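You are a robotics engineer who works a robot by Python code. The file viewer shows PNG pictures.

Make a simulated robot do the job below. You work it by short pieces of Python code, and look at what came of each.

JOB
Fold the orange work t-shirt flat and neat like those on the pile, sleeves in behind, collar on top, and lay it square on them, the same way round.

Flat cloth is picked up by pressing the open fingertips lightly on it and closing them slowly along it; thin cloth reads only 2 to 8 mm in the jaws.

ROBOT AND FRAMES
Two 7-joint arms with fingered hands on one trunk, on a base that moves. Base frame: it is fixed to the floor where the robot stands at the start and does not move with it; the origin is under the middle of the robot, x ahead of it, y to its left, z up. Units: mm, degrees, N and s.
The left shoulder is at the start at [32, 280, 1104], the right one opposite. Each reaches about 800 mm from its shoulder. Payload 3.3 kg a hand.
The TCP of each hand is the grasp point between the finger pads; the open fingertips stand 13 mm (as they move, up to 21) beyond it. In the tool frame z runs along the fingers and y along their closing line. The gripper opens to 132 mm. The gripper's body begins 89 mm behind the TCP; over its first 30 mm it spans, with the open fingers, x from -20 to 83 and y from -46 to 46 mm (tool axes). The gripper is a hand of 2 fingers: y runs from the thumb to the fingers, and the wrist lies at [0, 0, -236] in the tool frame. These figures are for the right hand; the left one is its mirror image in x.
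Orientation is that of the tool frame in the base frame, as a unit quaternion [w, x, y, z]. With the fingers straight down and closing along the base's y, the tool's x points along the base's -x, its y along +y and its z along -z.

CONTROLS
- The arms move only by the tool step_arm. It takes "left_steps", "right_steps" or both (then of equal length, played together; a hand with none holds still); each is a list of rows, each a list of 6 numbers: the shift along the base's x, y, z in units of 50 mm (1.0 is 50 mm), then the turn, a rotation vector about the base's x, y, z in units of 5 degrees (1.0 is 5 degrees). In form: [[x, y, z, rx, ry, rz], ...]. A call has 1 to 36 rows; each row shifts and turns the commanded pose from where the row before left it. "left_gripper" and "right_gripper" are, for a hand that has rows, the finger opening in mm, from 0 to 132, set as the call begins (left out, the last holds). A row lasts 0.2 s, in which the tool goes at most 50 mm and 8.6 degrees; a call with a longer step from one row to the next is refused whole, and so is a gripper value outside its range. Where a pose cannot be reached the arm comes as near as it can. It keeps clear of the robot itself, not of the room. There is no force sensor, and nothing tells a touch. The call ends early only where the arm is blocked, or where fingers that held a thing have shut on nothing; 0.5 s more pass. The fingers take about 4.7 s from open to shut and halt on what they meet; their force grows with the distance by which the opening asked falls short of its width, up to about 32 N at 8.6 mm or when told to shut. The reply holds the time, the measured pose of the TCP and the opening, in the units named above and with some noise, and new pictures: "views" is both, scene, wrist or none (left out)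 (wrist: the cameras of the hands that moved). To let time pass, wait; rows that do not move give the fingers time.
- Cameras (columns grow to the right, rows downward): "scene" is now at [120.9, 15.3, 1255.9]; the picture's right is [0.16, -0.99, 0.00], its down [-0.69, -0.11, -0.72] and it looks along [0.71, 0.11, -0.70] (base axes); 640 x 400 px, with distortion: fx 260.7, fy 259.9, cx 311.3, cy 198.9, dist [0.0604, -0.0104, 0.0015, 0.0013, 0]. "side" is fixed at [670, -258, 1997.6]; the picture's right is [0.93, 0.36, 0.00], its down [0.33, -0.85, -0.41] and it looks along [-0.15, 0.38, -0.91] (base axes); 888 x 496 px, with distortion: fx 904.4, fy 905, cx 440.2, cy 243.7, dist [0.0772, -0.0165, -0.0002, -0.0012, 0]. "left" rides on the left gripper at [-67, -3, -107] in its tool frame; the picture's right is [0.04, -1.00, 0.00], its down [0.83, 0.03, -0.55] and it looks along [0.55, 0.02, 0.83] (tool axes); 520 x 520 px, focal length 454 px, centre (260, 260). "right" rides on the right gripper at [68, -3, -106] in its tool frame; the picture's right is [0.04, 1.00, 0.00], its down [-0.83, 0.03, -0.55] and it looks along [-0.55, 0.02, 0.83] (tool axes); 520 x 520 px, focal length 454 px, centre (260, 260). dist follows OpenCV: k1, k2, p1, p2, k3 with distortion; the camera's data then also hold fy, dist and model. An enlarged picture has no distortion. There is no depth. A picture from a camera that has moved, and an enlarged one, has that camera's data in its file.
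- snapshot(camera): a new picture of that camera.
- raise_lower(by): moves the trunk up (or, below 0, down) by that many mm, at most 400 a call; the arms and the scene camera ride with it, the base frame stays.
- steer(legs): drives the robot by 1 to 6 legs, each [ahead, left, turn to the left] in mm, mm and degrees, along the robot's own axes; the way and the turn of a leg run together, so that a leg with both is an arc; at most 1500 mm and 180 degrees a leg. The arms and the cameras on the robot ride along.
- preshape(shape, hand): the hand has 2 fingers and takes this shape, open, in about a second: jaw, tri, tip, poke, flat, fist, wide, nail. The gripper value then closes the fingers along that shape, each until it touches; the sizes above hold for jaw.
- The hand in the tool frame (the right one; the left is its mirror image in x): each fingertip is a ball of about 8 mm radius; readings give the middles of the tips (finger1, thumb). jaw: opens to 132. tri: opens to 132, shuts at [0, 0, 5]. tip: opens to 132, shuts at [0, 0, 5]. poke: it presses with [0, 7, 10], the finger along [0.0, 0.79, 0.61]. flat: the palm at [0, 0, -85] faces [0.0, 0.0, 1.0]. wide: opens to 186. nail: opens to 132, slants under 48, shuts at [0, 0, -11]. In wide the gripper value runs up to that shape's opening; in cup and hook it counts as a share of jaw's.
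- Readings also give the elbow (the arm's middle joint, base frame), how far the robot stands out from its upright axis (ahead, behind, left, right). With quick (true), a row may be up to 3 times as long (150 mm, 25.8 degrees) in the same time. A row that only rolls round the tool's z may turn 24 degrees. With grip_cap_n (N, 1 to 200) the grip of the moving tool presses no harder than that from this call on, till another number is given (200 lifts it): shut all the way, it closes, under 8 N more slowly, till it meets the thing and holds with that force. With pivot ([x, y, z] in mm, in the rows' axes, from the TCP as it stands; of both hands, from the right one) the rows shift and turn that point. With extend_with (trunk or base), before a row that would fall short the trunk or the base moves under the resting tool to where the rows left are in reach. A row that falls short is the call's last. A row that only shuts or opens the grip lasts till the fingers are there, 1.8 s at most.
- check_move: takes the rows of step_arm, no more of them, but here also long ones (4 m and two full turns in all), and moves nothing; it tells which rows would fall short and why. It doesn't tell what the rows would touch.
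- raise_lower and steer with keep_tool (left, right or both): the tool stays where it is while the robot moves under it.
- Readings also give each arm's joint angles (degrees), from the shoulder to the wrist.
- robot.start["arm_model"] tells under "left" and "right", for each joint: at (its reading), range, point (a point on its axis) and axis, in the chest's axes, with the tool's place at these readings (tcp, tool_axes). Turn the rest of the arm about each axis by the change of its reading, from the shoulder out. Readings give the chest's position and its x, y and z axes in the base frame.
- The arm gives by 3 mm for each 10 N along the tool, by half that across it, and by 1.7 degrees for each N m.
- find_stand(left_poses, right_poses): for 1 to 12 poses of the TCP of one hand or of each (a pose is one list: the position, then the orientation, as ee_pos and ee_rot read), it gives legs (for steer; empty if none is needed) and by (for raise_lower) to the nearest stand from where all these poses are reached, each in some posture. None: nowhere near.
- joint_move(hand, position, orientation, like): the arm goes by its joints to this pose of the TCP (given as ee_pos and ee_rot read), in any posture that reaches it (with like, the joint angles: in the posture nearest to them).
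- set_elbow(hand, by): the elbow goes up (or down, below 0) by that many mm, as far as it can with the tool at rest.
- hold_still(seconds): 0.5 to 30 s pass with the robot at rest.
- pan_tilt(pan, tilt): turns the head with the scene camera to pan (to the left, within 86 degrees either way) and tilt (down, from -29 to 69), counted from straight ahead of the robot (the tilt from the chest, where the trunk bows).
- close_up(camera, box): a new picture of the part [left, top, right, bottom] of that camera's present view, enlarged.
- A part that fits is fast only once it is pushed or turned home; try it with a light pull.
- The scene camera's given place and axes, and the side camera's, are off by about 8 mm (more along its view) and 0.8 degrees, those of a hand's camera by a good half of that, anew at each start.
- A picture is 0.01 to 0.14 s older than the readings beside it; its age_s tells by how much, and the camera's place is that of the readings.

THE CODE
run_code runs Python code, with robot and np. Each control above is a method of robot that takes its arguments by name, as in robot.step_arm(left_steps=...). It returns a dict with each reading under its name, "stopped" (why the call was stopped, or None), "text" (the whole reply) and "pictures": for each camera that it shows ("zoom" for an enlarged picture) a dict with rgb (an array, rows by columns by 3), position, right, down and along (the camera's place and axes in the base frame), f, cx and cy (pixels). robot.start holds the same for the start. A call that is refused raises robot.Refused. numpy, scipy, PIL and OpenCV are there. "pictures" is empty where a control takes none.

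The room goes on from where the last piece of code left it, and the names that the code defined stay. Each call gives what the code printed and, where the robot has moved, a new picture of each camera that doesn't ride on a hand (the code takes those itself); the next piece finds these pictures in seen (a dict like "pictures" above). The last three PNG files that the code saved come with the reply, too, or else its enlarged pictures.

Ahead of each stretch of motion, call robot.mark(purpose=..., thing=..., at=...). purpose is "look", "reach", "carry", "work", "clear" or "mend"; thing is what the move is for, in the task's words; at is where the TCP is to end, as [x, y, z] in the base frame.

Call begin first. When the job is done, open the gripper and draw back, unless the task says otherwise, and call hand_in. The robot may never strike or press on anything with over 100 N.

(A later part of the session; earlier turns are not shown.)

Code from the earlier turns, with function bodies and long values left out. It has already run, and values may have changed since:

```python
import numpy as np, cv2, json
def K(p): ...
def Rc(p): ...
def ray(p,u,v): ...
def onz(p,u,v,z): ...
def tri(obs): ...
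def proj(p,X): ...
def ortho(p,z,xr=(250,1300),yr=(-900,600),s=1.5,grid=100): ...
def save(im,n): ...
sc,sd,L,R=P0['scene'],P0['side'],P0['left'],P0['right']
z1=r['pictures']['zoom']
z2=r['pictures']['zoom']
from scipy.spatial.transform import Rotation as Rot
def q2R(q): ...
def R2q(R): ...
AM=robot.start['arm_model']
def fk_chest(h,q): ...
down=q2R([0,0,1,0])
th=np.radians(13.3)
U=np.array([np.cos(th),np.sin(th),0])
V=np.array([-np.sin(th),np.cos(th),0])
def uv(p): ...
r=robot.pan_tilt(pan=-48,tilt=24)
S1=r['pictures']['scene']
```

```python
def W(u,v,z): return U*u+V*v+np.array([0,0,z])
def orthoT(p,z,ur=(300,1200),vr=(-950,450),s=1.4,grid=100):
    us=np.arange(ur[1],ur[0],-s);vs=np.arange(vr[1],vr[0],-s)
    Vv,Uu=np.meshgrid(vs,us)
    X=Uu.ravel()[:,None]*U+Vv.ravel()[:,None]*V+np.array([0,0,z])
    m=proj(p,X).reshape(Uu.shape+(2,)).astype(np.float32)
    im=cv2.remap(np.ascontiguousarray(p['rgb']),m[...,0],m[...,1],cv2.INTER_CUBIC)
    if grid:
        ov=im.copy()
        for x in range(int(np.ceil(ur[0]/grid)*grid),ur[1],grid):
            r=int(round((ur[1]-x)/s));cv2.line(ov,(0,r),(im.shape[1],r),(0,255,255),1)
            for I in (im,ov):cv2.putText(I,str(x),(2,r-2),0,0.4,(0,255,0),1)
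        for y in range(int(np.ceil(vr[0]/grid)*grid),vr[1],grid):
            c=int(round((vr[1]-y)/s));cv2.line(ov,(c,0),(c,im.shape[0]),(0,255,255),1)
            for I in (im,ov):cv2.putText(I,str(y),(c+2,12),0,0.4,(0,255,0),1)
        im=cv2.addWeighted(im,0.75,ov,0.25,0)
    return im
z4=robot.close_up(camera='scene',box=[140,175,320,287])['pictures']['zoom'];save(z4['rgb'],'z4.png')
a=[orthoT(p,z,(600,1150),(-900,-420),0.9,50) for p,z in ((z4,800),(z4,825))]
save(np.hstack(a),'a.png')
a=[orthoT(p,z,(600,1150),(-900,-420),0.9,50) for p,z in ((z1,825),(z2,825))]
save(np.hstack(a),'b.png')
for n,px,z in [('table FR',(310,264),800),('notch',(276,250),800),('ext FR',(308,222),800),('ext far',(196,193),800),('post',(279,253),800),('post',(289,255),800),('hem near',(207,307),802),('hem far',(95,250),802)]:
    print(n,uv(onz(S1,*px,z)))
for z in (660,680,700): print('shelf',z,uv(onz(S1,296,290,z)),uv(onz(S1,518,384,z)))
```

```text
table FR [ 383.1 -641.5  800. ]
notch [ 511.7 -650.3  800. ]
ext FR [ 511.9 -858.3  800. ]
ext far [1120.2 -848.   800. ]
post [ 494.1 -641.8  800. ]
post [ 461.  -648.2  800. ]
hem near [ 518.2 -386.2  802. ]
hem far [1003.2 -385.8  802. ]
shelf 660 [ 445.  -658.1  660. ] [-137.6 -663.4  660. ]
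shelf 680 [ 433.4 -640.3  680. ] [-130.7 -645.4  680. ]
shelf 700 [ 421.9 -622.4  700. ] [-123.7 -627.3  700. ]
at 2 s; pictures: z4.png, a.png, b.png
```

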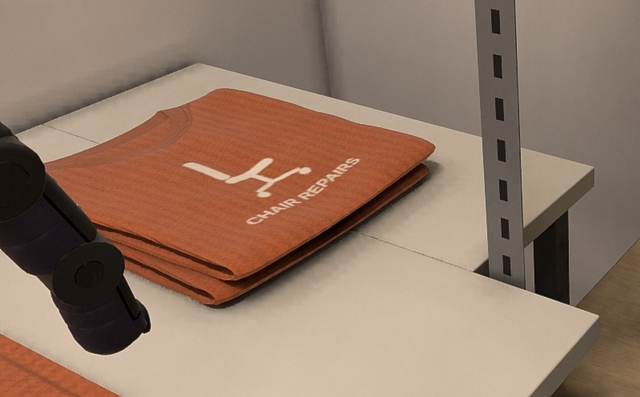

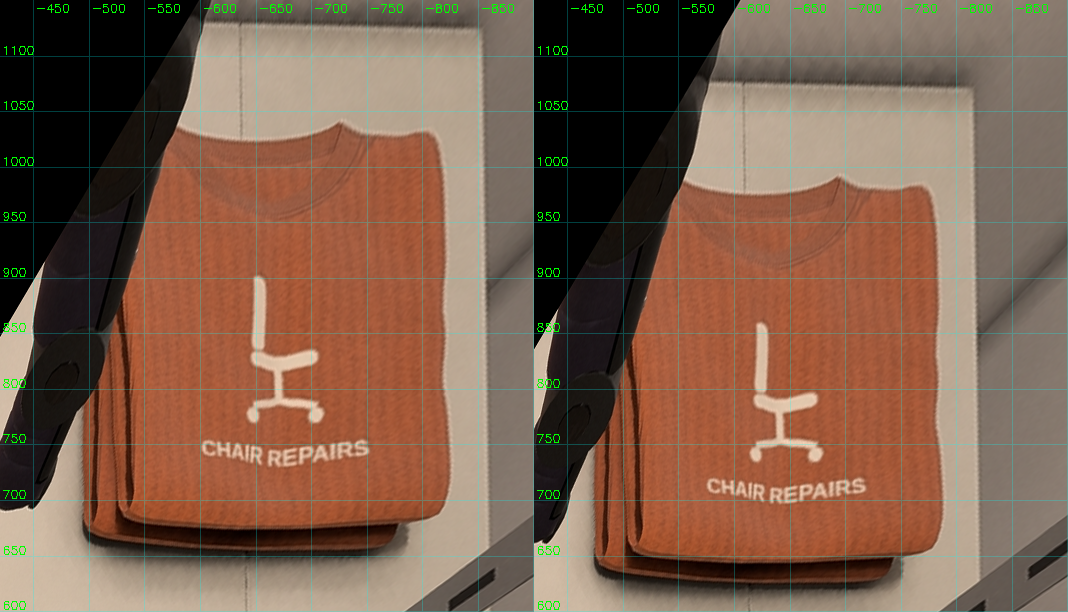

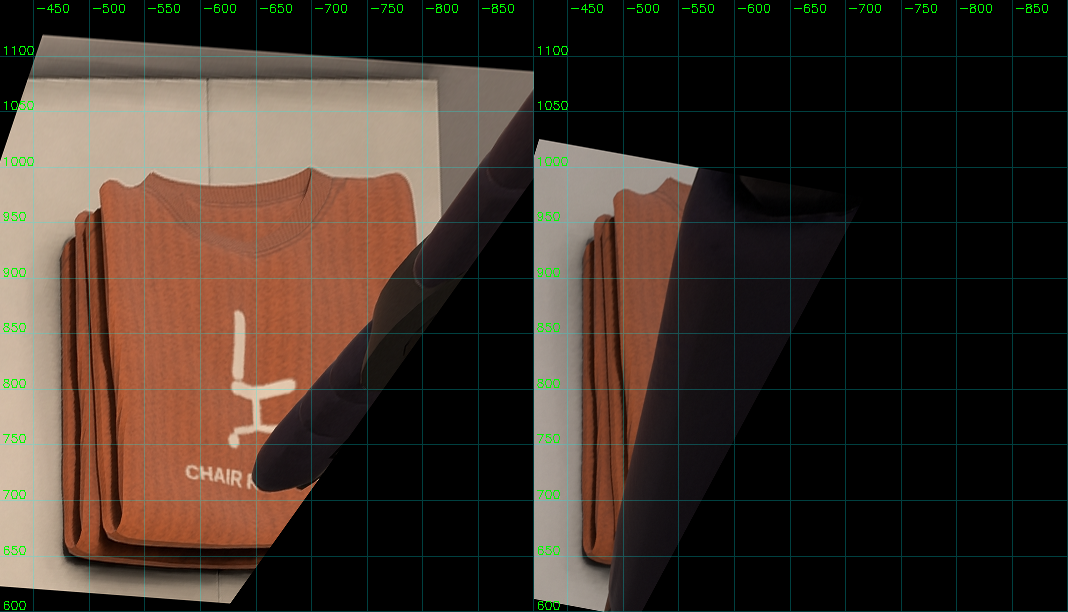

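```python
save(orthoT(sd,801,(380,1180),(-220,380),0.8,50),'a.png')
RT=Rot.from_euler('z',13.3,degrees=True)
def ori(yaw=0,pitch=0,roll=0):
    # table axes: base = fingers down, closing along v; yaw about z, then pitch (fingers swing to +u), roll (fingers swing to -v)
    return RT*Rot.from_euler('x',-roll,degrees=True)*Rot.from_euler('y',-pitch,degrees=True)*Rot.from_euler('z',yaw,degrees=True)*down
st=robot.start
def pose(h,s=None):
    s=s or st; return np.array(s[h+'_ee_pos'],float),q2R(s[h+'_ee_rot'])
def rows(p0,way):
    out=[];p,Rr=p0
    for q,S in way:
        out.append(list(map(float,np.r_[(np.array(q)-p)/50,np.degrees((S*Rr.inv()).as_rotvec())/5])));p,Rr=np.array(q),S
    return out
def emu(way,stand,dz=0):
    # poses as they would be relative to the robot if it stood at stand=(u,v,heading in table axes), shown from its present stand
    x,y,hd=st['robot x, y, heading'];Rn=Rot.from_euler('z',hd,degrees=True);Rs=Rot.from_euler('z',13.3+stand[2],degrees=True);o=W(stand[0],stand[1],dz)
    return [((Rn*Rs.inv()).apply(p-o)+np.array([x,y,0]),Rn*Rs.inv()*S) for p,S in way]
st=r=robot.hold_still(seconds=0.5) if False else robot.start
for su,dz in ((190,0),(190,100),(160,100),(190,180)):
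    path=[(638,900,0),(638,812,0),(640,1050,20),(530,1335,55),(680,1190,55),(840,1050,55),(680,930,50),(520,820,45)]
    wl=emu([(W(u,250,z),ori(90,p)) for u,z,p in path],(su,-55,0),dz)
    wr=emu([(W(u,-360,z),ori(90,p)) for u,z,p in path],(su,-55,0),dz)
    r=robot.check_move(left_steps=rows(pose('left'),wl),right_steps=rows(pose('right'),wr))
    print(su,dz,r['text']);print(r.keys())
```

```text
190 0 left hand would fall short: row 4, 5, 8 (row 4: joint 1, 5 at its end (1 is at the shoulder); short by 170.0 mm and 19.0 degrees; the last pose is in reach with the trunk moved by 100.0 mm; with extend_with the robot looks for a place from which the rows are in reach)
right hand would fall short: row 4, 5, 8 (row 4: joint 1, 5 at its end (1 is at the shoulder); short by 171.0 mm and 20.0 degrees; the last pose is in reach with the trunk moved by 100.0 mm; with extend_with the robot looks for a place from which the rows are in reach)
left fingertips at the last pose, as now bent (base frame): [[281.0, 303.0, 766.0], [387.0, 303.0, 871.0]]
right fingertips at the last pose, as now bent (base frame): [[281.0, -307.0, 765.0], [386.0, -307.0, 870.0]]
dict_keys(['stopped', 'text', 'left hand would fall short', 'right hand would fall short', 'left fingertips at the last pose, as now bent (base frame)', 'right fingertips at the last pose, as now bent (base frame)', 'pictures'])
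190 100 left hand would fall short: row 4, 5 (row 4: joint 1, 5 at its end (1 is at the shoulder); short by 96.0 mm and 11.0 degrees; another posture of the arm reaches the last pose; with extend_with the robot looks for a place from which the rows are in reach)
right hand would fall short: row 4, 5 (row 4: joint 1, 5 at its end (1 is at the shoulder); short by 99.0 mm and 11.0 degrees; another posture of the arm reaches the last pose; with extend_with the robot looks for a place from which the rows are in reach)
left fingertips at the last pose, as now bent (base frame): [[281.0, 303.0, 666.0], [387.0, 303.0, 771.0]]
right fingertips at the last pose, as now bent (base frame): [[281.0, -307.0, 665.0], [386.0, -307.0, 770.0]]
dict_keys(['stopped', 'text', 'left hand would fall short', 'right hand would fall short', 'left fingertips at the last pose, as now bent (base frame)', 'right fingertips at the last pose, as now bent (base frame)', 'pictures'])
160 100 left hand would fall short: row 4, 5 (row 4: joint 1, 5 at its end (1 is at the shoulder); short by 66.0 mm and 7.0 degrees; another posture of the arm reaches the last pose; with extend_with the robot looks for a place from which the rows are in reach)
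right hand would fall short: row 4, 5 (row 4: joint 1, 5 at its end (1 is at the shoulder); short by 67.0 mm and 7.0 degrees; another posture of the arm reaches the last pose; with extend_with the robot looks for a place from which the rows are in reach)
left fingertips at the last pose, as now bent (base frame): [[311.0, 303.0, 666.0], [417.0, 303.0, 771.0]]
right fingertips at the last pose, as now bent (base frame): [[311.0, -307.0, 665.0], [416.0, -307.0, 770.0]]
dict_keys(['stopped', 'text', 'left hand would fall short', 'right hand would fall short', 'left fingertips at the last pose, as now bent (base frame)', 'right fingertips at the last pose, as now bent (base frame)', 'pictures'])
190 180 left hand would fall short: row 4, 5 (row 4: joint 1, 4 at its end (1 is at the shoulder); short by 120.0 mm and 14.0 degrees; another posture of the arm reaches the last pose; with extend_with the robot looks for a place from which the rows are in reach)
right hand would fall short: row 4, 5 (row 4: joint 1, 4 at its end (1 is at the shoulder); short by 120.0 mm and 14.0 degrees; another posture of the arm reaches the last pose; with extend_with the robot looks for a place from which the rows are in reach)
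left fingertips at the last pose, as now bent (base frame): [[281.0, 303.0, 586.0], [387.0, 303.0, 691.0]]
right fingertips at the last pose, as now bent (base frame): [[281.0, -307.0, 585.0], [386.0, -307.0, 690.0]]
dict_keys(['stopped', 'text', 'left hand would fall short', 'right hand would fall short', 'left fingertips at the last pose, as now bent (base frame)', 'right fingertips at the last pose, as now bent (base frame)', 'pictures'])
at 2 s; pictures: scene, side, a.png
```

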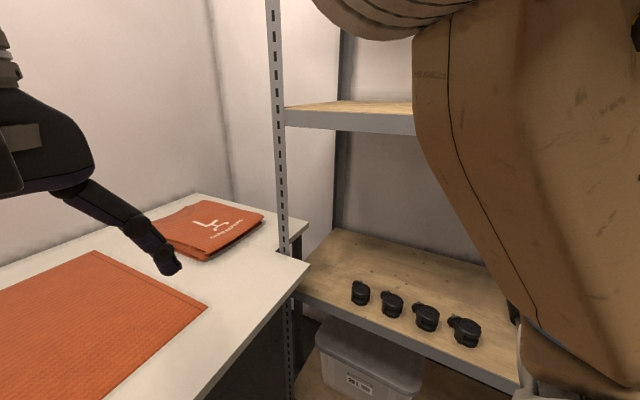

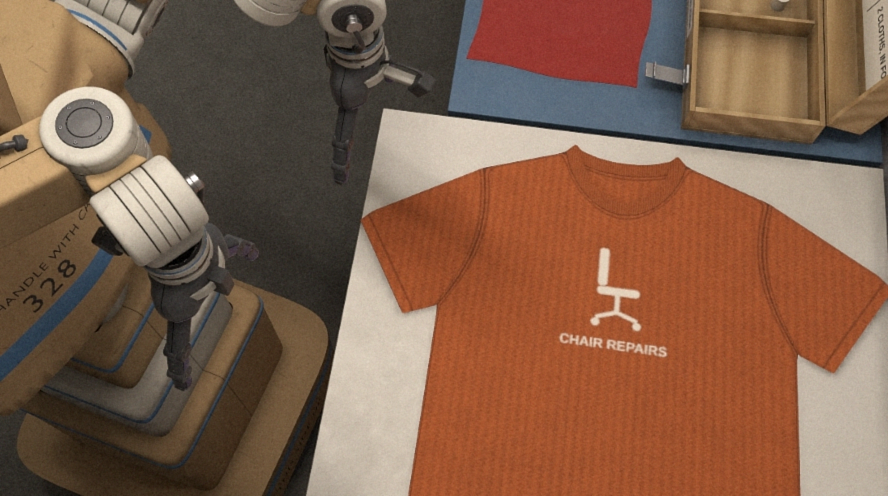

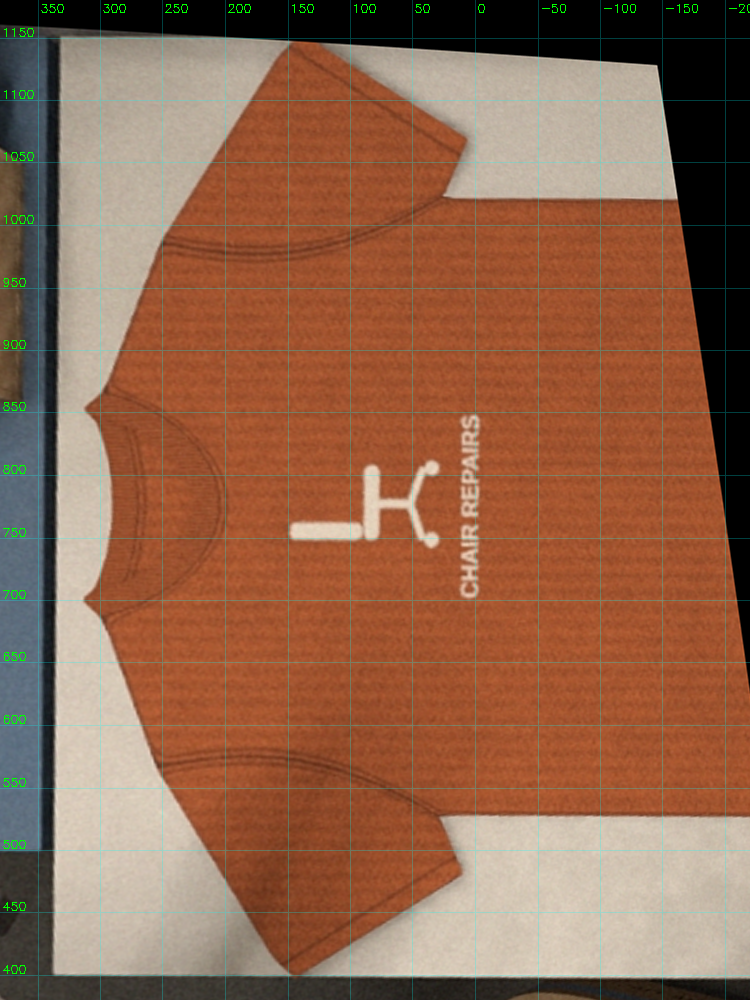

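```python
def short(r):
    return ' | '.join(f"{h}:{r[h+' hand would fall short'][:110]}" for h in ('left','right') if r.get(h+' hand would fall short')) or 'OK'
for su,dz in ((190,100),(150,100),(150,170),(190,170)):
  for au,ap in ((600,60),(600,80),(640,60),(640,80),(560,90)):
    path=[(634,900,0),(634,812,0),(640,1050,35),(au,1335,ap),((au+850)/2,1190,65),(850,1050,60),(680,930,50),(530,820,45)]
    wl=emu([(W(u,255,z),ori(90,p)) for u,z,p in path],(su,-55,0),dz)
    wr=emu([(W(u,-362,z),ori(90,p)) for u,z,p in path],(su,-55,0),dz)
    r=robot.check_move(left_steps=rows(pose('left'),wl),right_steps=rows(pose('right'),wr))
    print(su,dz,au,ap,short(r))
```

```text
190 100 600 60 left:row 4 (row 4: joint 1, 5 at its end (1 is at the shoulder); short by 19.0 mm and 2.0 degrees; another posture  | right:row 4 (row 4: joint 1, 5 at its end (1 is at the shoulder); short by 19.0 mm and 2.0 degrees; another posture 
190 100 600 80 left:row 4 (row 4: joint 1, 4 at its end (1 is at the shoulder); short by 131.0 mm and 21.0 degrees; another postur | right:row 4 (row 4: joint 1, 4 at its end (1 is at the shoulder); short by 131.0 mm and 21.0 degrees; another postur
190 100 640 60 OK
190 100 640 80 OK
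190 100 560 90 left:row 4, 5 (row 4: joint 1, 4 at its end (1 is at the shoulder); short by 211.0 mm and 39.0 degrees; another pos | right:row 4, 5 (row 4: joint 1, 4 at its end (1 is at the shoulder); short by 211.0 mm and 39.0 degrees; another pos
150 100 600 60 OK
150 100 600 80 OK
150 100 640 60 OK
150 100 640 80 OK
150 100 560 90 left:row 4, 5 (row 4: joint 1, 4 at its end (1 is at the shoulder); short by 144.0 mm and 27.0 degrees; another pos | right:row 4, 5 (row 4: joint 1, 4 at its end (1 is at the shoulder); short by 143.0 mm and 27.0 degrees; another pos
150 170 600 60 OK
150 170 600 80 left:row 4 (row 4: joint 1, 3, 4 at its end (1 is at the shoulder); short by 96.0 mm and 16.0 degrees; another post | right:row 4 (row 4: joint 1, 3, 4 at its end (1 is at the shoulder); short by 96.0 mm and 16.0 degrees; another post
150 170 640 60 OK
150 170 640 80 OK
150 170 560 90 left:row 4, 5 (row 4: joint 3, 4 at its end (1 is at the shoulder); short by 176.0 mm and 32.0 degrees; another pos | right:row 4, 5 (row 4: joint 3, 4 at its end (1 is at the shoulder); short by 176.0 mm and 32.0 degrees; another pos
190 170 600 60 OK
190 170 600 80 left:row 4, 5 (row 4: joint 4 at its end (1 is at the shoulder); short by 202.0 mm and 32.0 degrees; another postur | right:row 4, 5 (row 4: joint 4 at its end (1 is at the shoulder); short by 202.0 mm and 32.0 degrees; another postur
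190 170 640 60 OK
190 170 640 80 left:row 4 (row 4: joint 3, 4 at its end (1 is at the shoulder); short by 154.0 mm and 24.0 degrees; another postur | right:row 4 (row 4: joint 3, 4 at its end (1 is at the shoulder); short by 154.0 mm and 24.0 degrees; another postur
190 170 560 90 left:row 4, 5 (row 4: joint 3, 4 at its end (1 is at the shoulder); short by 232.0 mm and 43.0 degrees; another pos | right:row 4, 5 (row 4: joint 3, 4 at its end (1 is at the shoulder); short by 232.0 mm and 43.0 degrees; another pos
at 2 s; pictures: scene, side
```

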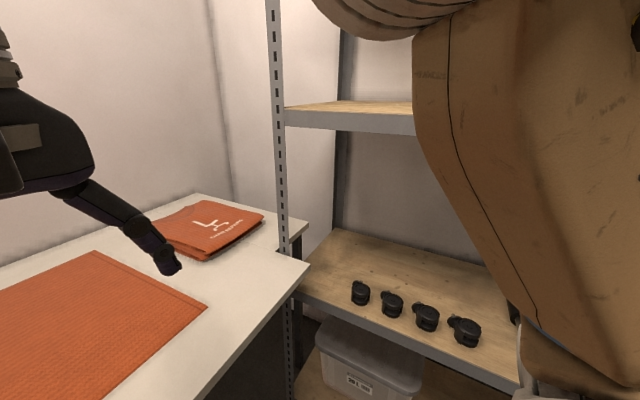

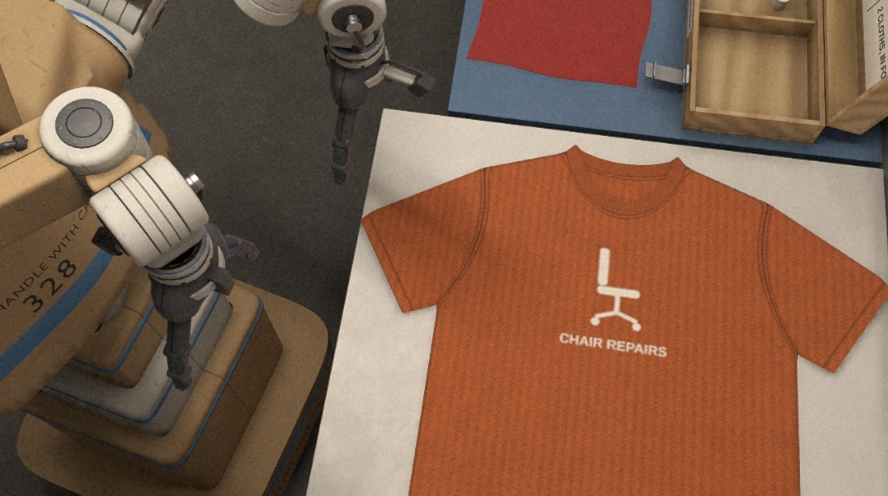

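```python
def leg_to(u,v,hd):
    x,y,h0=st['robot x, y, heading'];d=W(u,v,0)[:2]-np.array([x,y]);t=13.3+hd-h0
    a=np.radians(h0+t/2);k=1/np.sinc(np.radians(t)/2/np.pi)
    return [float(k*(d[0]*np.cos(a)+d[1]*np.sin(a))),float(k*(-d[0]*np.sin(a)+d[1]*np.cos(a))),float(t)]
def show(s):
    x,y,h=s['robot x, y, heading']
    print('stopped',s['stopped'],'t',s['t'],'stand',uv([x,y,0])[:2],round(h-13.3,1),'chest',uv(s['chest position']),s['chest axes'][0])
    for hh in ('left','right'):
        p,Rr=pose(hh,s);M=(RT.inv()*Rr).as_matrix()
        print(hh,uv(p),'z',M[:,2].round(2),'y',M[:,1].round(2),'open',s[hh+'_opening'],'tips',s[hh+'_fingertips'],'elbow',uv(s[hh+'_elbow']),'q',s[hh+'_joint angles'])
robot.mark(purpose='reach',thing='the orange t-shirt, near shoulder and hem',at=W(634,255,812).tolist())
st=robot.pan_tilt(pan=0,tilt=50)
st=robot.raise_lower(by=120)
lg=leg_to(168,-55,0);print(lg)
st=robot.steer(legs=[lg]);show(st)
S2=st['pictures']['scene']
save(orthoT(S2,801),'a.png')
```

```text
[172.35084702772775, -34.095996414776735, 13.3]
stopped None t 7.5 stand [167.4 -56.5] 0.0 chest [ 175.7  -53.  1224. ] [0.9735, 0.2278, -0.0221]
left [ 547.4  184.7 1196.3] z [-0. -0. -1.] y [ 0.  1. -0.] open 131.9 tips [[0.0, 73.8, 5.0], [-0.4, -74.9, 5.0]] elbow [ 343.2  282.6 1468. ] q [153.0, 15.4, -131.5, 87.8, -78.3, 58.8, -124.3]
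right [ 511.4 -107.7 1247.3] z [-0.   -0.01 -1.  ] y [-0.    1.   -0.01] open 131.9 tips [[0.0, 73.9, 4.8], [-0.2, -74.3, 5.5]] elbow [ 308.4 -234.2 1473. ] q [159.8, -16.0, -132.7, 66.5, -67.6, 84.2, 71.3]
at 8 s; pictures: scene, side, a.png
```

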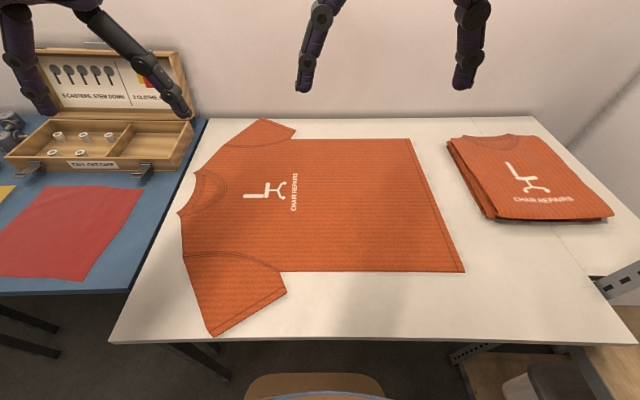

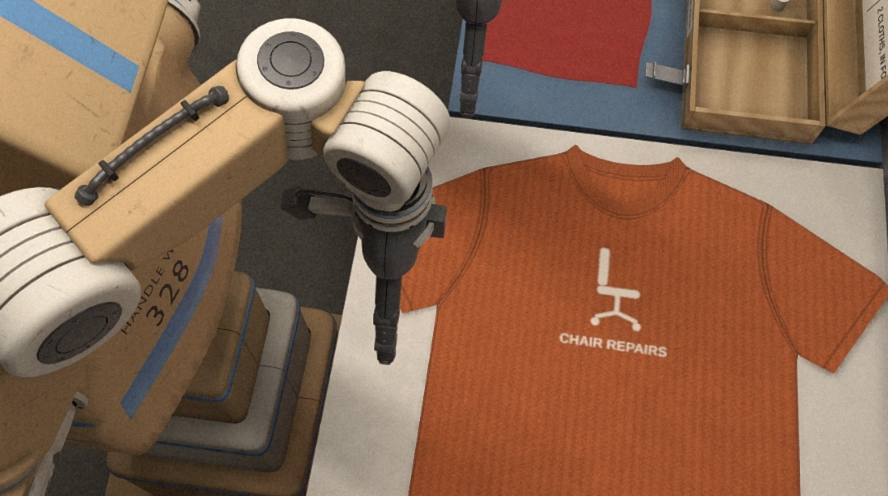

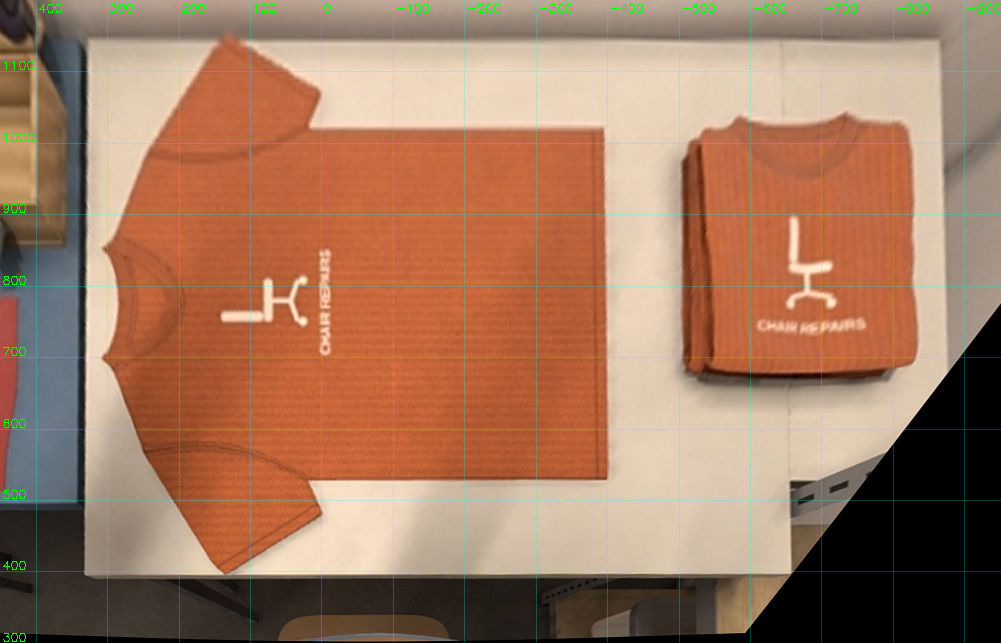

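```python
from scipy.spatial.transform import Slerp
from scipy.interpolate import PchipInterpolator
CMD={h:pose(h) for h in ('left','right')}
def sample(p0,way,n,ease=True,smooth=True):
    Ps=np.array([p0[0]]+[w[0] for w in way]);Rs=Rot.concatenate([p0[1]]+[w[1] for w in way]);return Ps,Rs
def plan(ways,speed=30,rot=6,ease=True,n=None,smooth=True,start=None):
    start=start or CMD
    D={h:sample(start[h],w,0) for h,w in ways.items()}
    m=len(next(iter(ways.values())))
    seg=np.zeros(m)
    for Ps,Rs in D.values():
        seg=np.maximum(seg,np.maximum(np.linalg.norm(np.diff(Ps,axis=0),axis=1)/speed,np.degrees((Rs[1:]*Rs[:-1].inv()).magnitude())/rot))
    seg=np.maximum(seg,1e-3);T=np.r_[0,np.cumsum(seg)]
    if n is None: n=max(1,int(np.ceil(T[-1]))+(2 if ease and T[-1]>2 else 0))
    w=np.ones(n)
    if ease and n>4: w[0]=w[-1]=0.35;w[1]=w[-2]=0.7
    ts=np.minimum(np.cumsum(w)/w.sum()*T[-1],T[-1]);out={}
    for h,(Ps,Rs) in D.items():
        pp=PchipInterpolator(T,Ps)(ts) if smooth and m>1 else np.stack([np.interp(ts,T,Ps[:,i]) for i in range(3)],1)
        rr=Slerp(T,Rs)(ts);out[h]=[(pp[i],rr[i]) for i in range(n)]
    return out
def go(ways,grip=None,check=True,dry=False,extra=None,**k):
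    global st
    pl=plan(ways,**k);n=len(next(iter(pl.values())));assert n<=36,n
    a={h+'_steps':rows(CMD[h],pl[h]) for h in pl}
    if check or dry:
        c=robot.check_move(**a)
        if short(c)!='OK' or dry:
            print(n,'rows',c['text'] if short(c)!='OK' else 'OK');return False
    for h,g in (grip or {}).items(): a[h+'_gripper']=g
    st=robot.step_arm(**a,**(extra or {}))
    for h in pl: CMD[h]=pl[h][-1] if st['stopped'] is None else pose(h)
    return True
def hands(name='hands.png'):
    a=robot.snapshot(camera='left')['pictures']['left'];b=robot.snapshot(camera='right')['pictures']['right']
    save(np.hstack([a['rgb'],b['rgb']]),name);return a,b
zp=robot.close_up(camera='scene',box=[435,120,625,239])['pictures']['zoom']
robot.mark(purpose='reach',thing='the orange t-shirt, near shoulder and hem',at=W(634,252,815).tolist())
go({'left':[(W(634,252,890),ori(90))],'right':[(W(634,-365,890),ori(90))]},grip={'left':50,'right':50},speed=35,rot=7)
show(st)
L1,R1=hands()
save(np.hstack([orthoT(L1,801,(480,800),(60,380),0.6,50),orthoT(R1,801,(480,800),(-480,-160),0.6,50)]),'a.png')
```

```text
stopped None t 11.9 stand [167.2 -56.5] 0.0 chest [ 176.6  -54.3 1224.4] [0.9734, 0.2278, -0.0229]
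left [632.2 250.8 891.9] z [-0.  0. -1.] y [-1.  0.  0.] open 50.2 tips [[0.2, 33.2, 5.2], [0.2, -33.0, 5.1]] elbow [ 456.5  340.1 1274. ] q [105.0, 27.7, -125.8, 78.1, -63.5, 17.7, -39.2]
right [ 632.9 -366.3  892.2] z [ 0.  0. -1.] y [-1.    0.01 -0.  ] open 50.9 tips [[0.4, 33.0, 4.7], [-0.4, -33.9, 4.0]] elbow [ 453.8 -453.6 1272. ] q [104.6, 28.4, -125.1, 77.2, -64.1, 17.6, -40.6]
at 12 s; pictures: scene, side, hands.png, a.png
```

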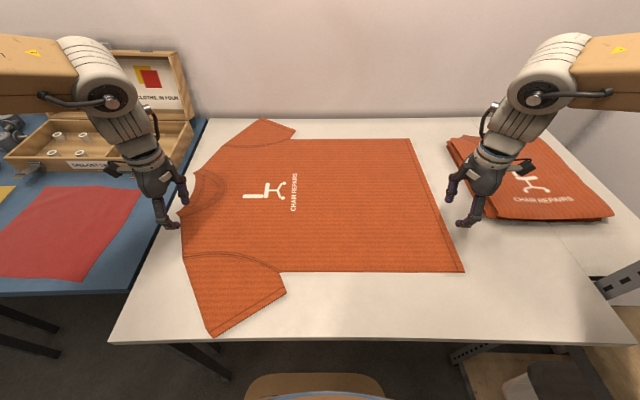

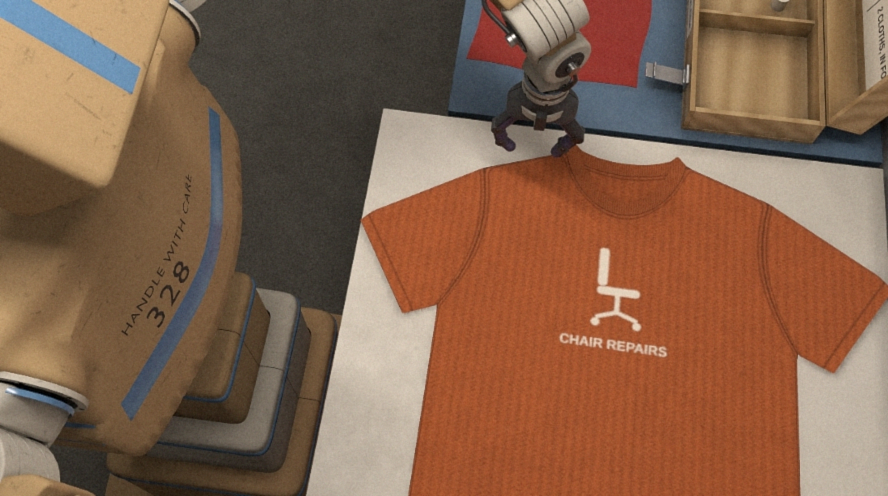

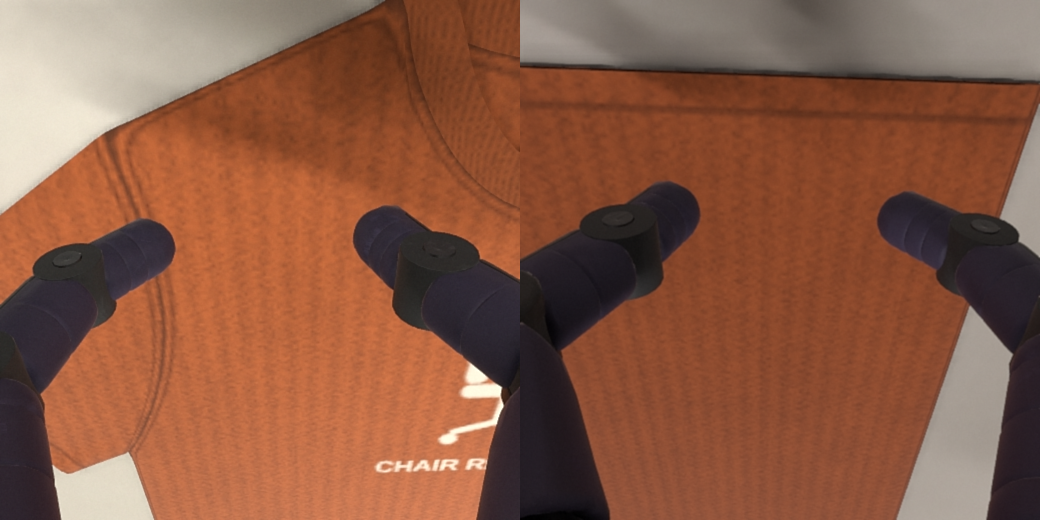

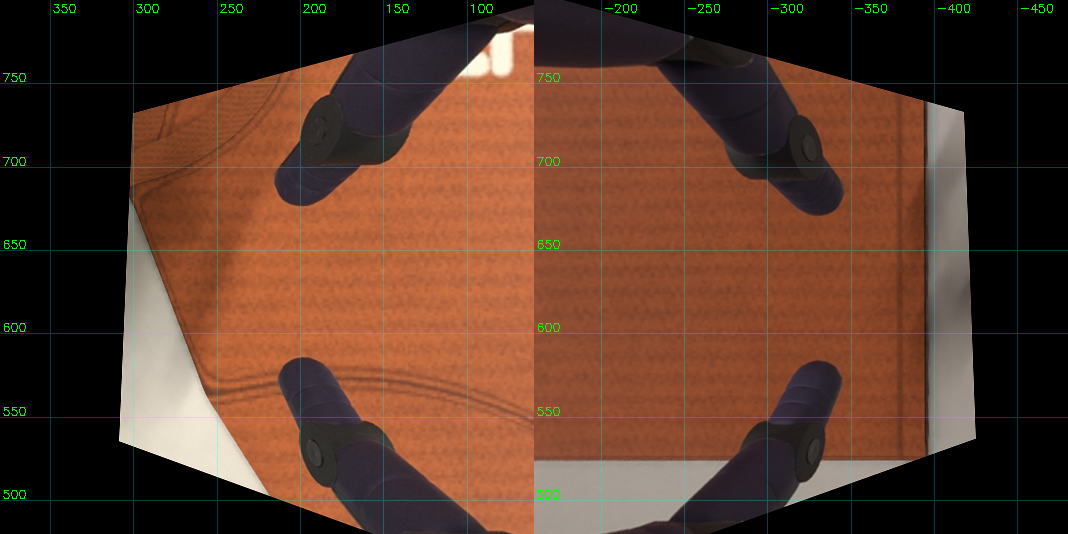

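```python
def tips(h,s=None):
    s=s or st;p,Rr=pose(h,s);return p+Rr.apply(np.array(s[h+'_fingertips']))
print(proj(L1,tips('left')).round(1),proj(R1,tips('right')).round(1))
print('seam',tri([(L1,107,132),(sd,486,168)]),uv(onz(L1,107,132,801)))
print('armpit',tri([(L1,131,452),(sd,437,304),(S2,279,271)]))
print('hem',tri([(R1,1038-520,85),(S2,465,272),(sc,461,208),(R,84,274)]),uv(onz(R1,518,85,801)))
ims=[]
for p,h in ((L1,'left'),(R1,'right')):
    im=cv2.resize(p['rgb'],None,fx=2,fy=2,interpolation=cv2.INTER_CUBIC)
    im=np.clip(im.astype(float)*1.6,0,255).astype(np.uint8)
    for c in proj(p,tips(h)): cv2.circle(im,(int(c[0]*2),int(c[1]*2)),int(2*454*8/130),(0,255,0),1)
    ims.append(im[300:650])
save(np.vstack(ims),'a.png')
save(np.hstack([orthoT(zp,z,(600,1100),(-880,-450),0.9,50) for z in (801,828)]),'b.png')
save(zp['rgb'],'c.png')
```

```text
[[146.1 242.9]
 [376.2 234.8]] [[374.5 247.1]
 [140.1 242.6]]
seam (array([493.76270978, 379.78848155, 801.29886778]), [3.1, 3.1]) [564.7 256.8 801. ]
armpit (array([508.92451785, 144.97711848, 803.18767574]), [1.2, 4.5, 4.7])
hem (array([ 602.66817411, -261.48741139,  800.44352327]), [1.1, 6.3, 5.6, 12.5]) [ 526.9 -394.3  801. ]
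at 12 s; pictures: a.png, b.png, c.png
```

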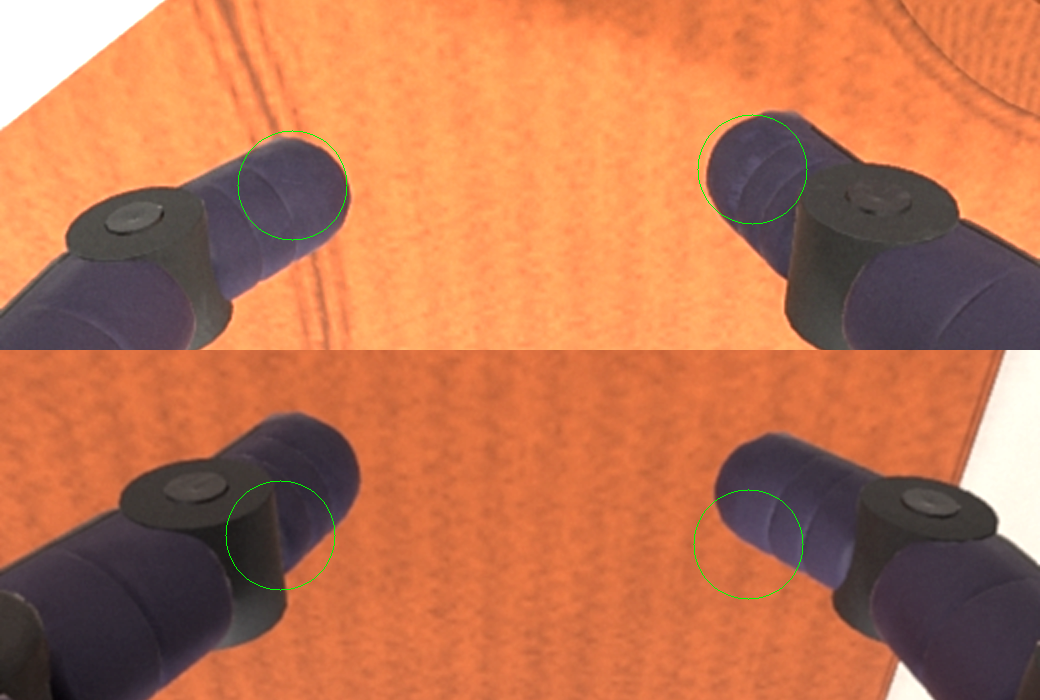

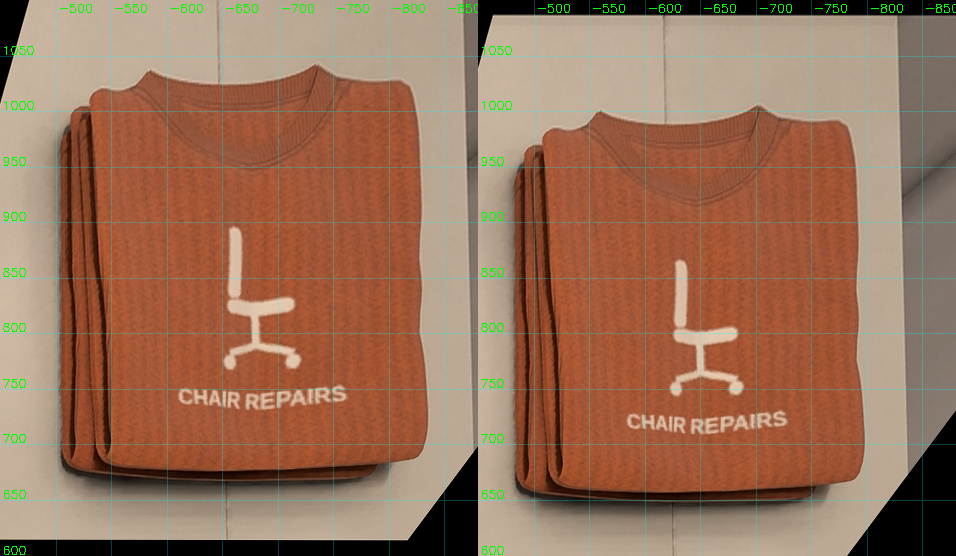

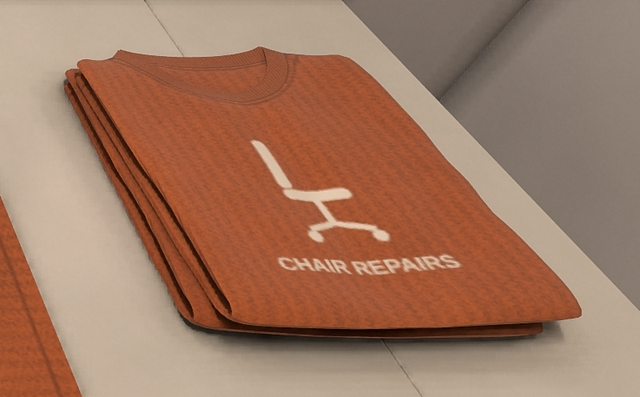

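```python
def fix(p,h):
    p=dict(p);d={'left':(-0.8,-0.8),'right':(-3.3,8.0)}[h]
    p['position']=np.array(p['position'])+d[0]*np.array(p['right'])+d[1]*np.array(p['down']);return p
def hands(name='hands.png'):
    a=fix(robot.snapshot(camera='left')['pictures']['left'],'left');b=fix(robot.snapshot(camera='right')['pictures']['right'],'right')
    save(np.hstack([a['rgb'],b['rgb']]),name);return a,b
L1=fix(L1,'left');R1=fix(R1,'right')
print(uv(onz(R1,518,85,802)),uv(onz(L1,107,132,802)))
CMD={h:pose(h) for h in ('left','right')}
go({'left':[(W(634,254,817),ori(90))],'right':[(W(634,-364,817),ori(90))]},speed=18)
show(st)
L2,R2=hands()
```

```text
[ 528.  -386.9  802. ] [564.4 258.  802. ]
stopped None t 13.8 stand [167.2 -56.5] 0.0 chest [ 176.8  -54.4 1224.4] [0.9734, 0.2279, -0.023]
left [634.2 253.6 816.9] z [-0.  0. -1.] y [-1.  0.  0.] open 50.2 tips [[0.2, 33.2, 5.2], [0.2, -33.0, 5.1]] elbow [ 464.6  331.  1219. ] q [93.2, 25.7, -124.8, 69.3, -58.4, 13.2, -43.3]
right [ 632.9 -364.5  816.6] z [-0. -0. -1.] y [-1. -0.  0.] open 50.9 tips [[0.4, 33.0, 4.7], [-0.4, -33.9, 4.0]] elbow [ 463.1 -440.4 1217. ] q [92.6, 25.7, -123.5, 68.5, -59.6, 12.7, -44.3]
at 14 s; pictures: scene, side, hands.png
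```

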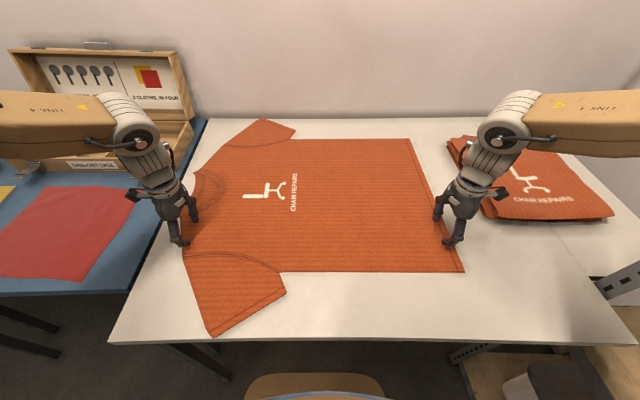

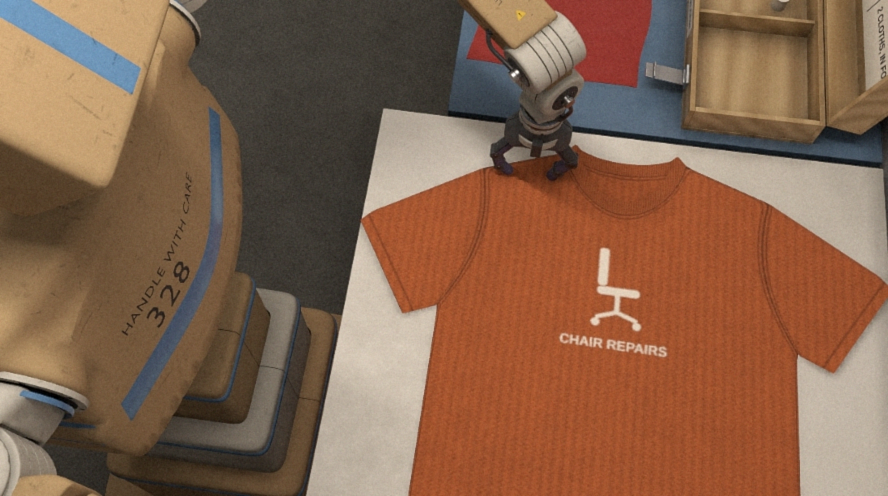

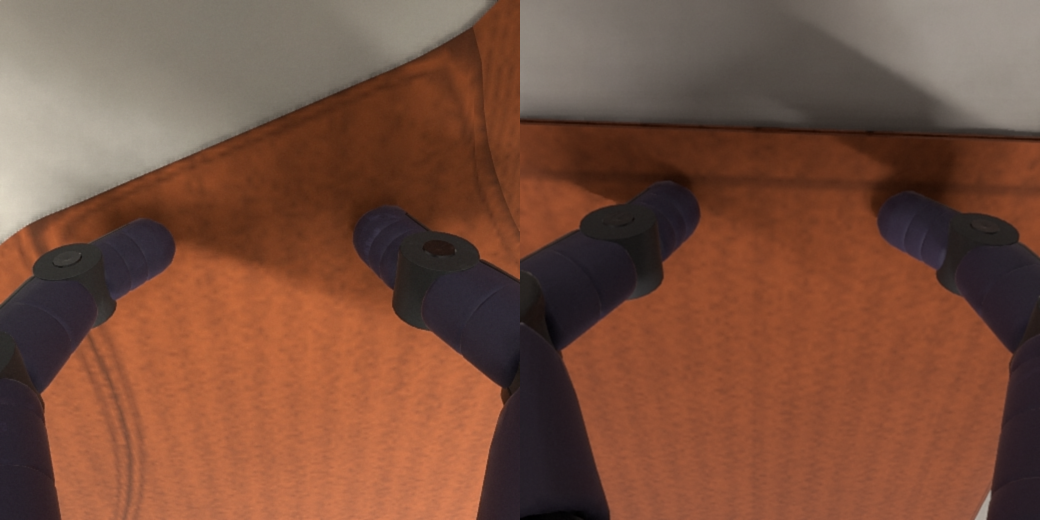

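```python
def brief():
    print(' ; '.join(f"{h} cmd {uv(CMD[h][0])} is {uv(st[h+'_ee_pos'])} open {st[h+'_opening']} tips {st[h+'_fingertips']}" for h in ('left','right')),st['stopped'])
def shift(d,hs=('left','right'),**k):
    return go({h:[(CMD[h][0]+W(*(d[h] if isinstance(d,dict) else d)),CMD[h][1])] for h in hs},**k)
shift((0,0,-3),check=False);brief()
```

```text
left cmd [634. 254. 814.] is [633.9 254.1 815.5] open 50.5 tips [[0.2, 33.2, 5.2], [0.2, -33.0, 5.1]] ; right cmd [ 634. -364.  814.] is [ 633.1 -364.5  814.6] open 50.9 tips [[0.4, 33.0, 4.7], [-0.4, -33.9, 4.0]] None
at 14 s; pictures: scene, side
```

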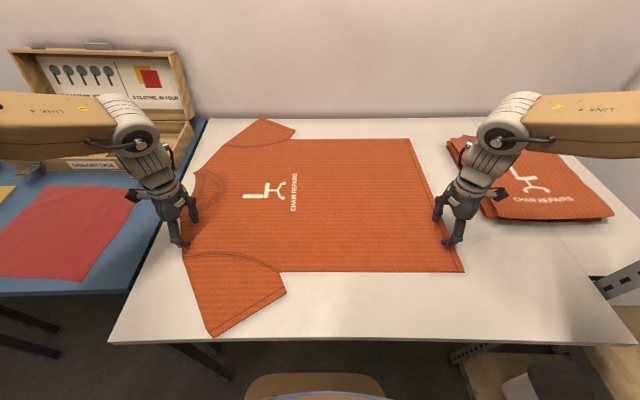

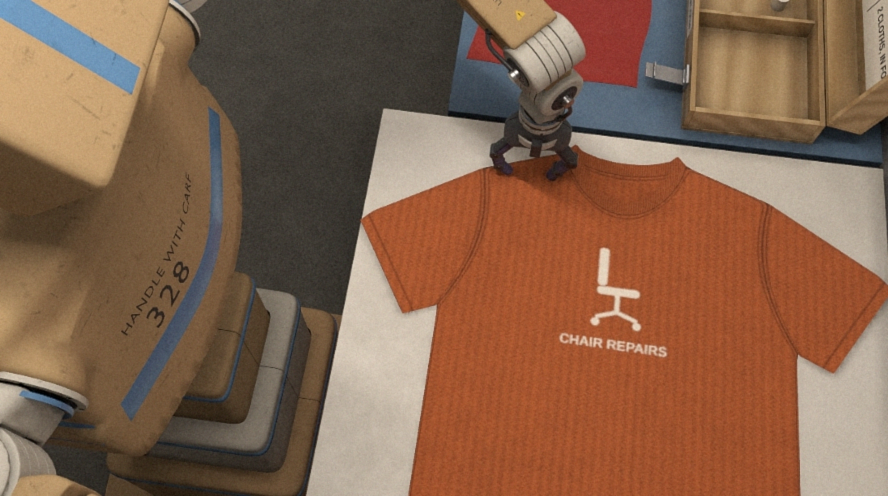

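```python
robot.mark(purpose='work',thing='pinch the orange t-shirt on its near fold line',at=W(634,254,814).tolist())
shift({'left':(0,0,-0.4),'right':(0,0,-1.2)},check=False);brief()
st=robot.step_arm(left_steps=[[0]*6]*3,right_steps=[[0]*6]*3,left_gripper=0,right_gripper=0);brief();print(st['t'])
L3,R3=hands()
```

```text
left cmd [634.  254.  813.6] is [634.2 254.2 815.6] open 49.8 tips [[0.2, 33.2, 5.2], [0.5, -33.4, 4.0]] ; right cmd [ 634.  -364.   812.8] is [ 633.5 -364.5  814.6] open 50.5 tips [[0.4, 33.0, 4.7], [0.7, -33.6, 4.2]] None
left cmd [634.  254.  813.6] is [635.  253.8 816.2] open 0.0 tips [[-0.4, 9.3, 5.7], [-0.3, -6.7, 5.1]] ; right cmd [ 634.  -364.   812.8] is [ 633.5 -364.   813.5] open 7.2 tips [[-0.5, 16.6, 4.0], [-0.1, -0.2, 3.2]] None
18.1
at 18 s; pictures: scene, side, hands.png
```

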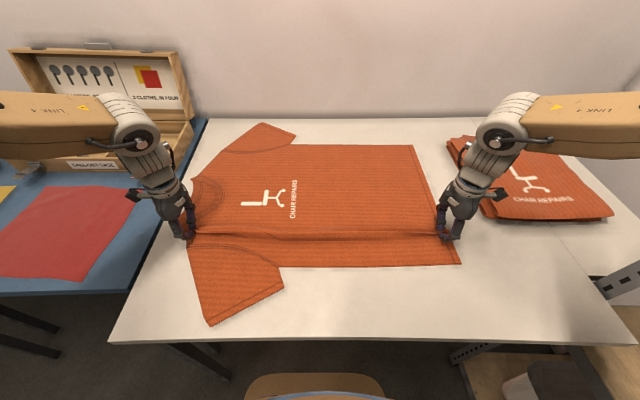

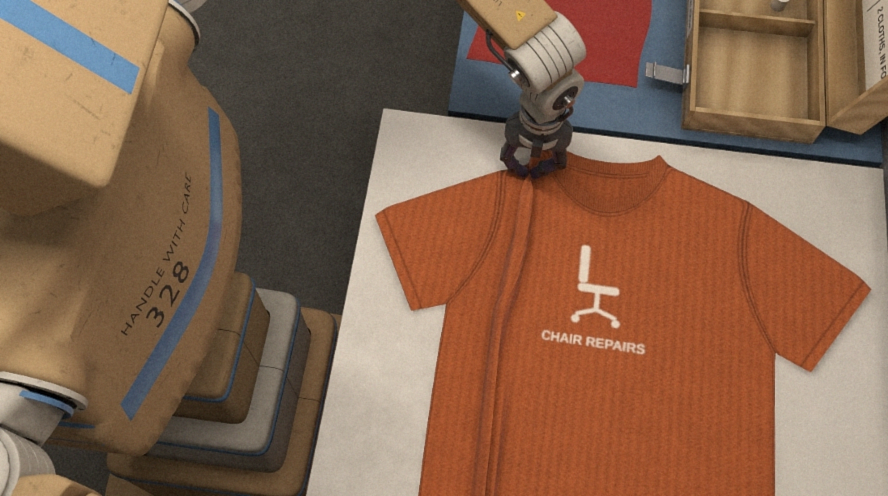

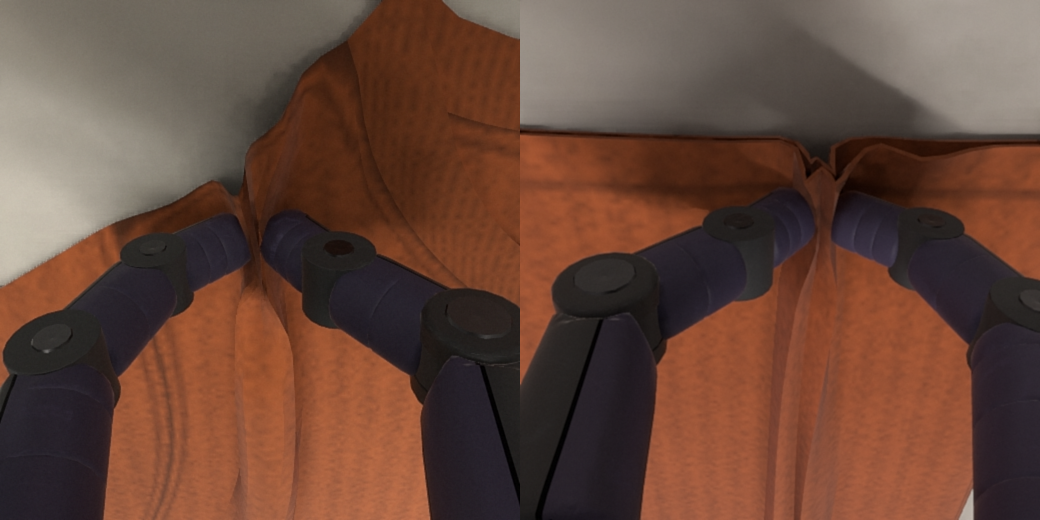

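```python
robot.mark(purpose='work',thing='lift the orange t-shirt by its fold line so the near sleeve hangs behind',at=W(615,255,1340).tolist())
def both(path,vl=255,vr=-365,yaw=90):
    return {'left':[(W(u,vl,z),ori(yaw,p)) for u,z,p in path],'right':[(W(u,vr,z),ori(yaw,p)) for u,z,p in path]}
go(both([(640,850,0),(665,960,15)]),speed=20);brief()
L4,R4=hands()
```

```text
left cmd [665. 255. 960.] is [664.9 255.1 960.1] open 0.0 tips [[-0.3, 9.6, 4.6], [-0.3, -6.7, 5.1]] ; right cmd [ 665. -365.  960.] is [ 664.4 -364.9  959.4] open 7.2 tips [[-0.5, 16.6, 4.0], [-0.2, -0.9, 3.0]] None
at 21 s; pictures: scene, side, hands.png
```

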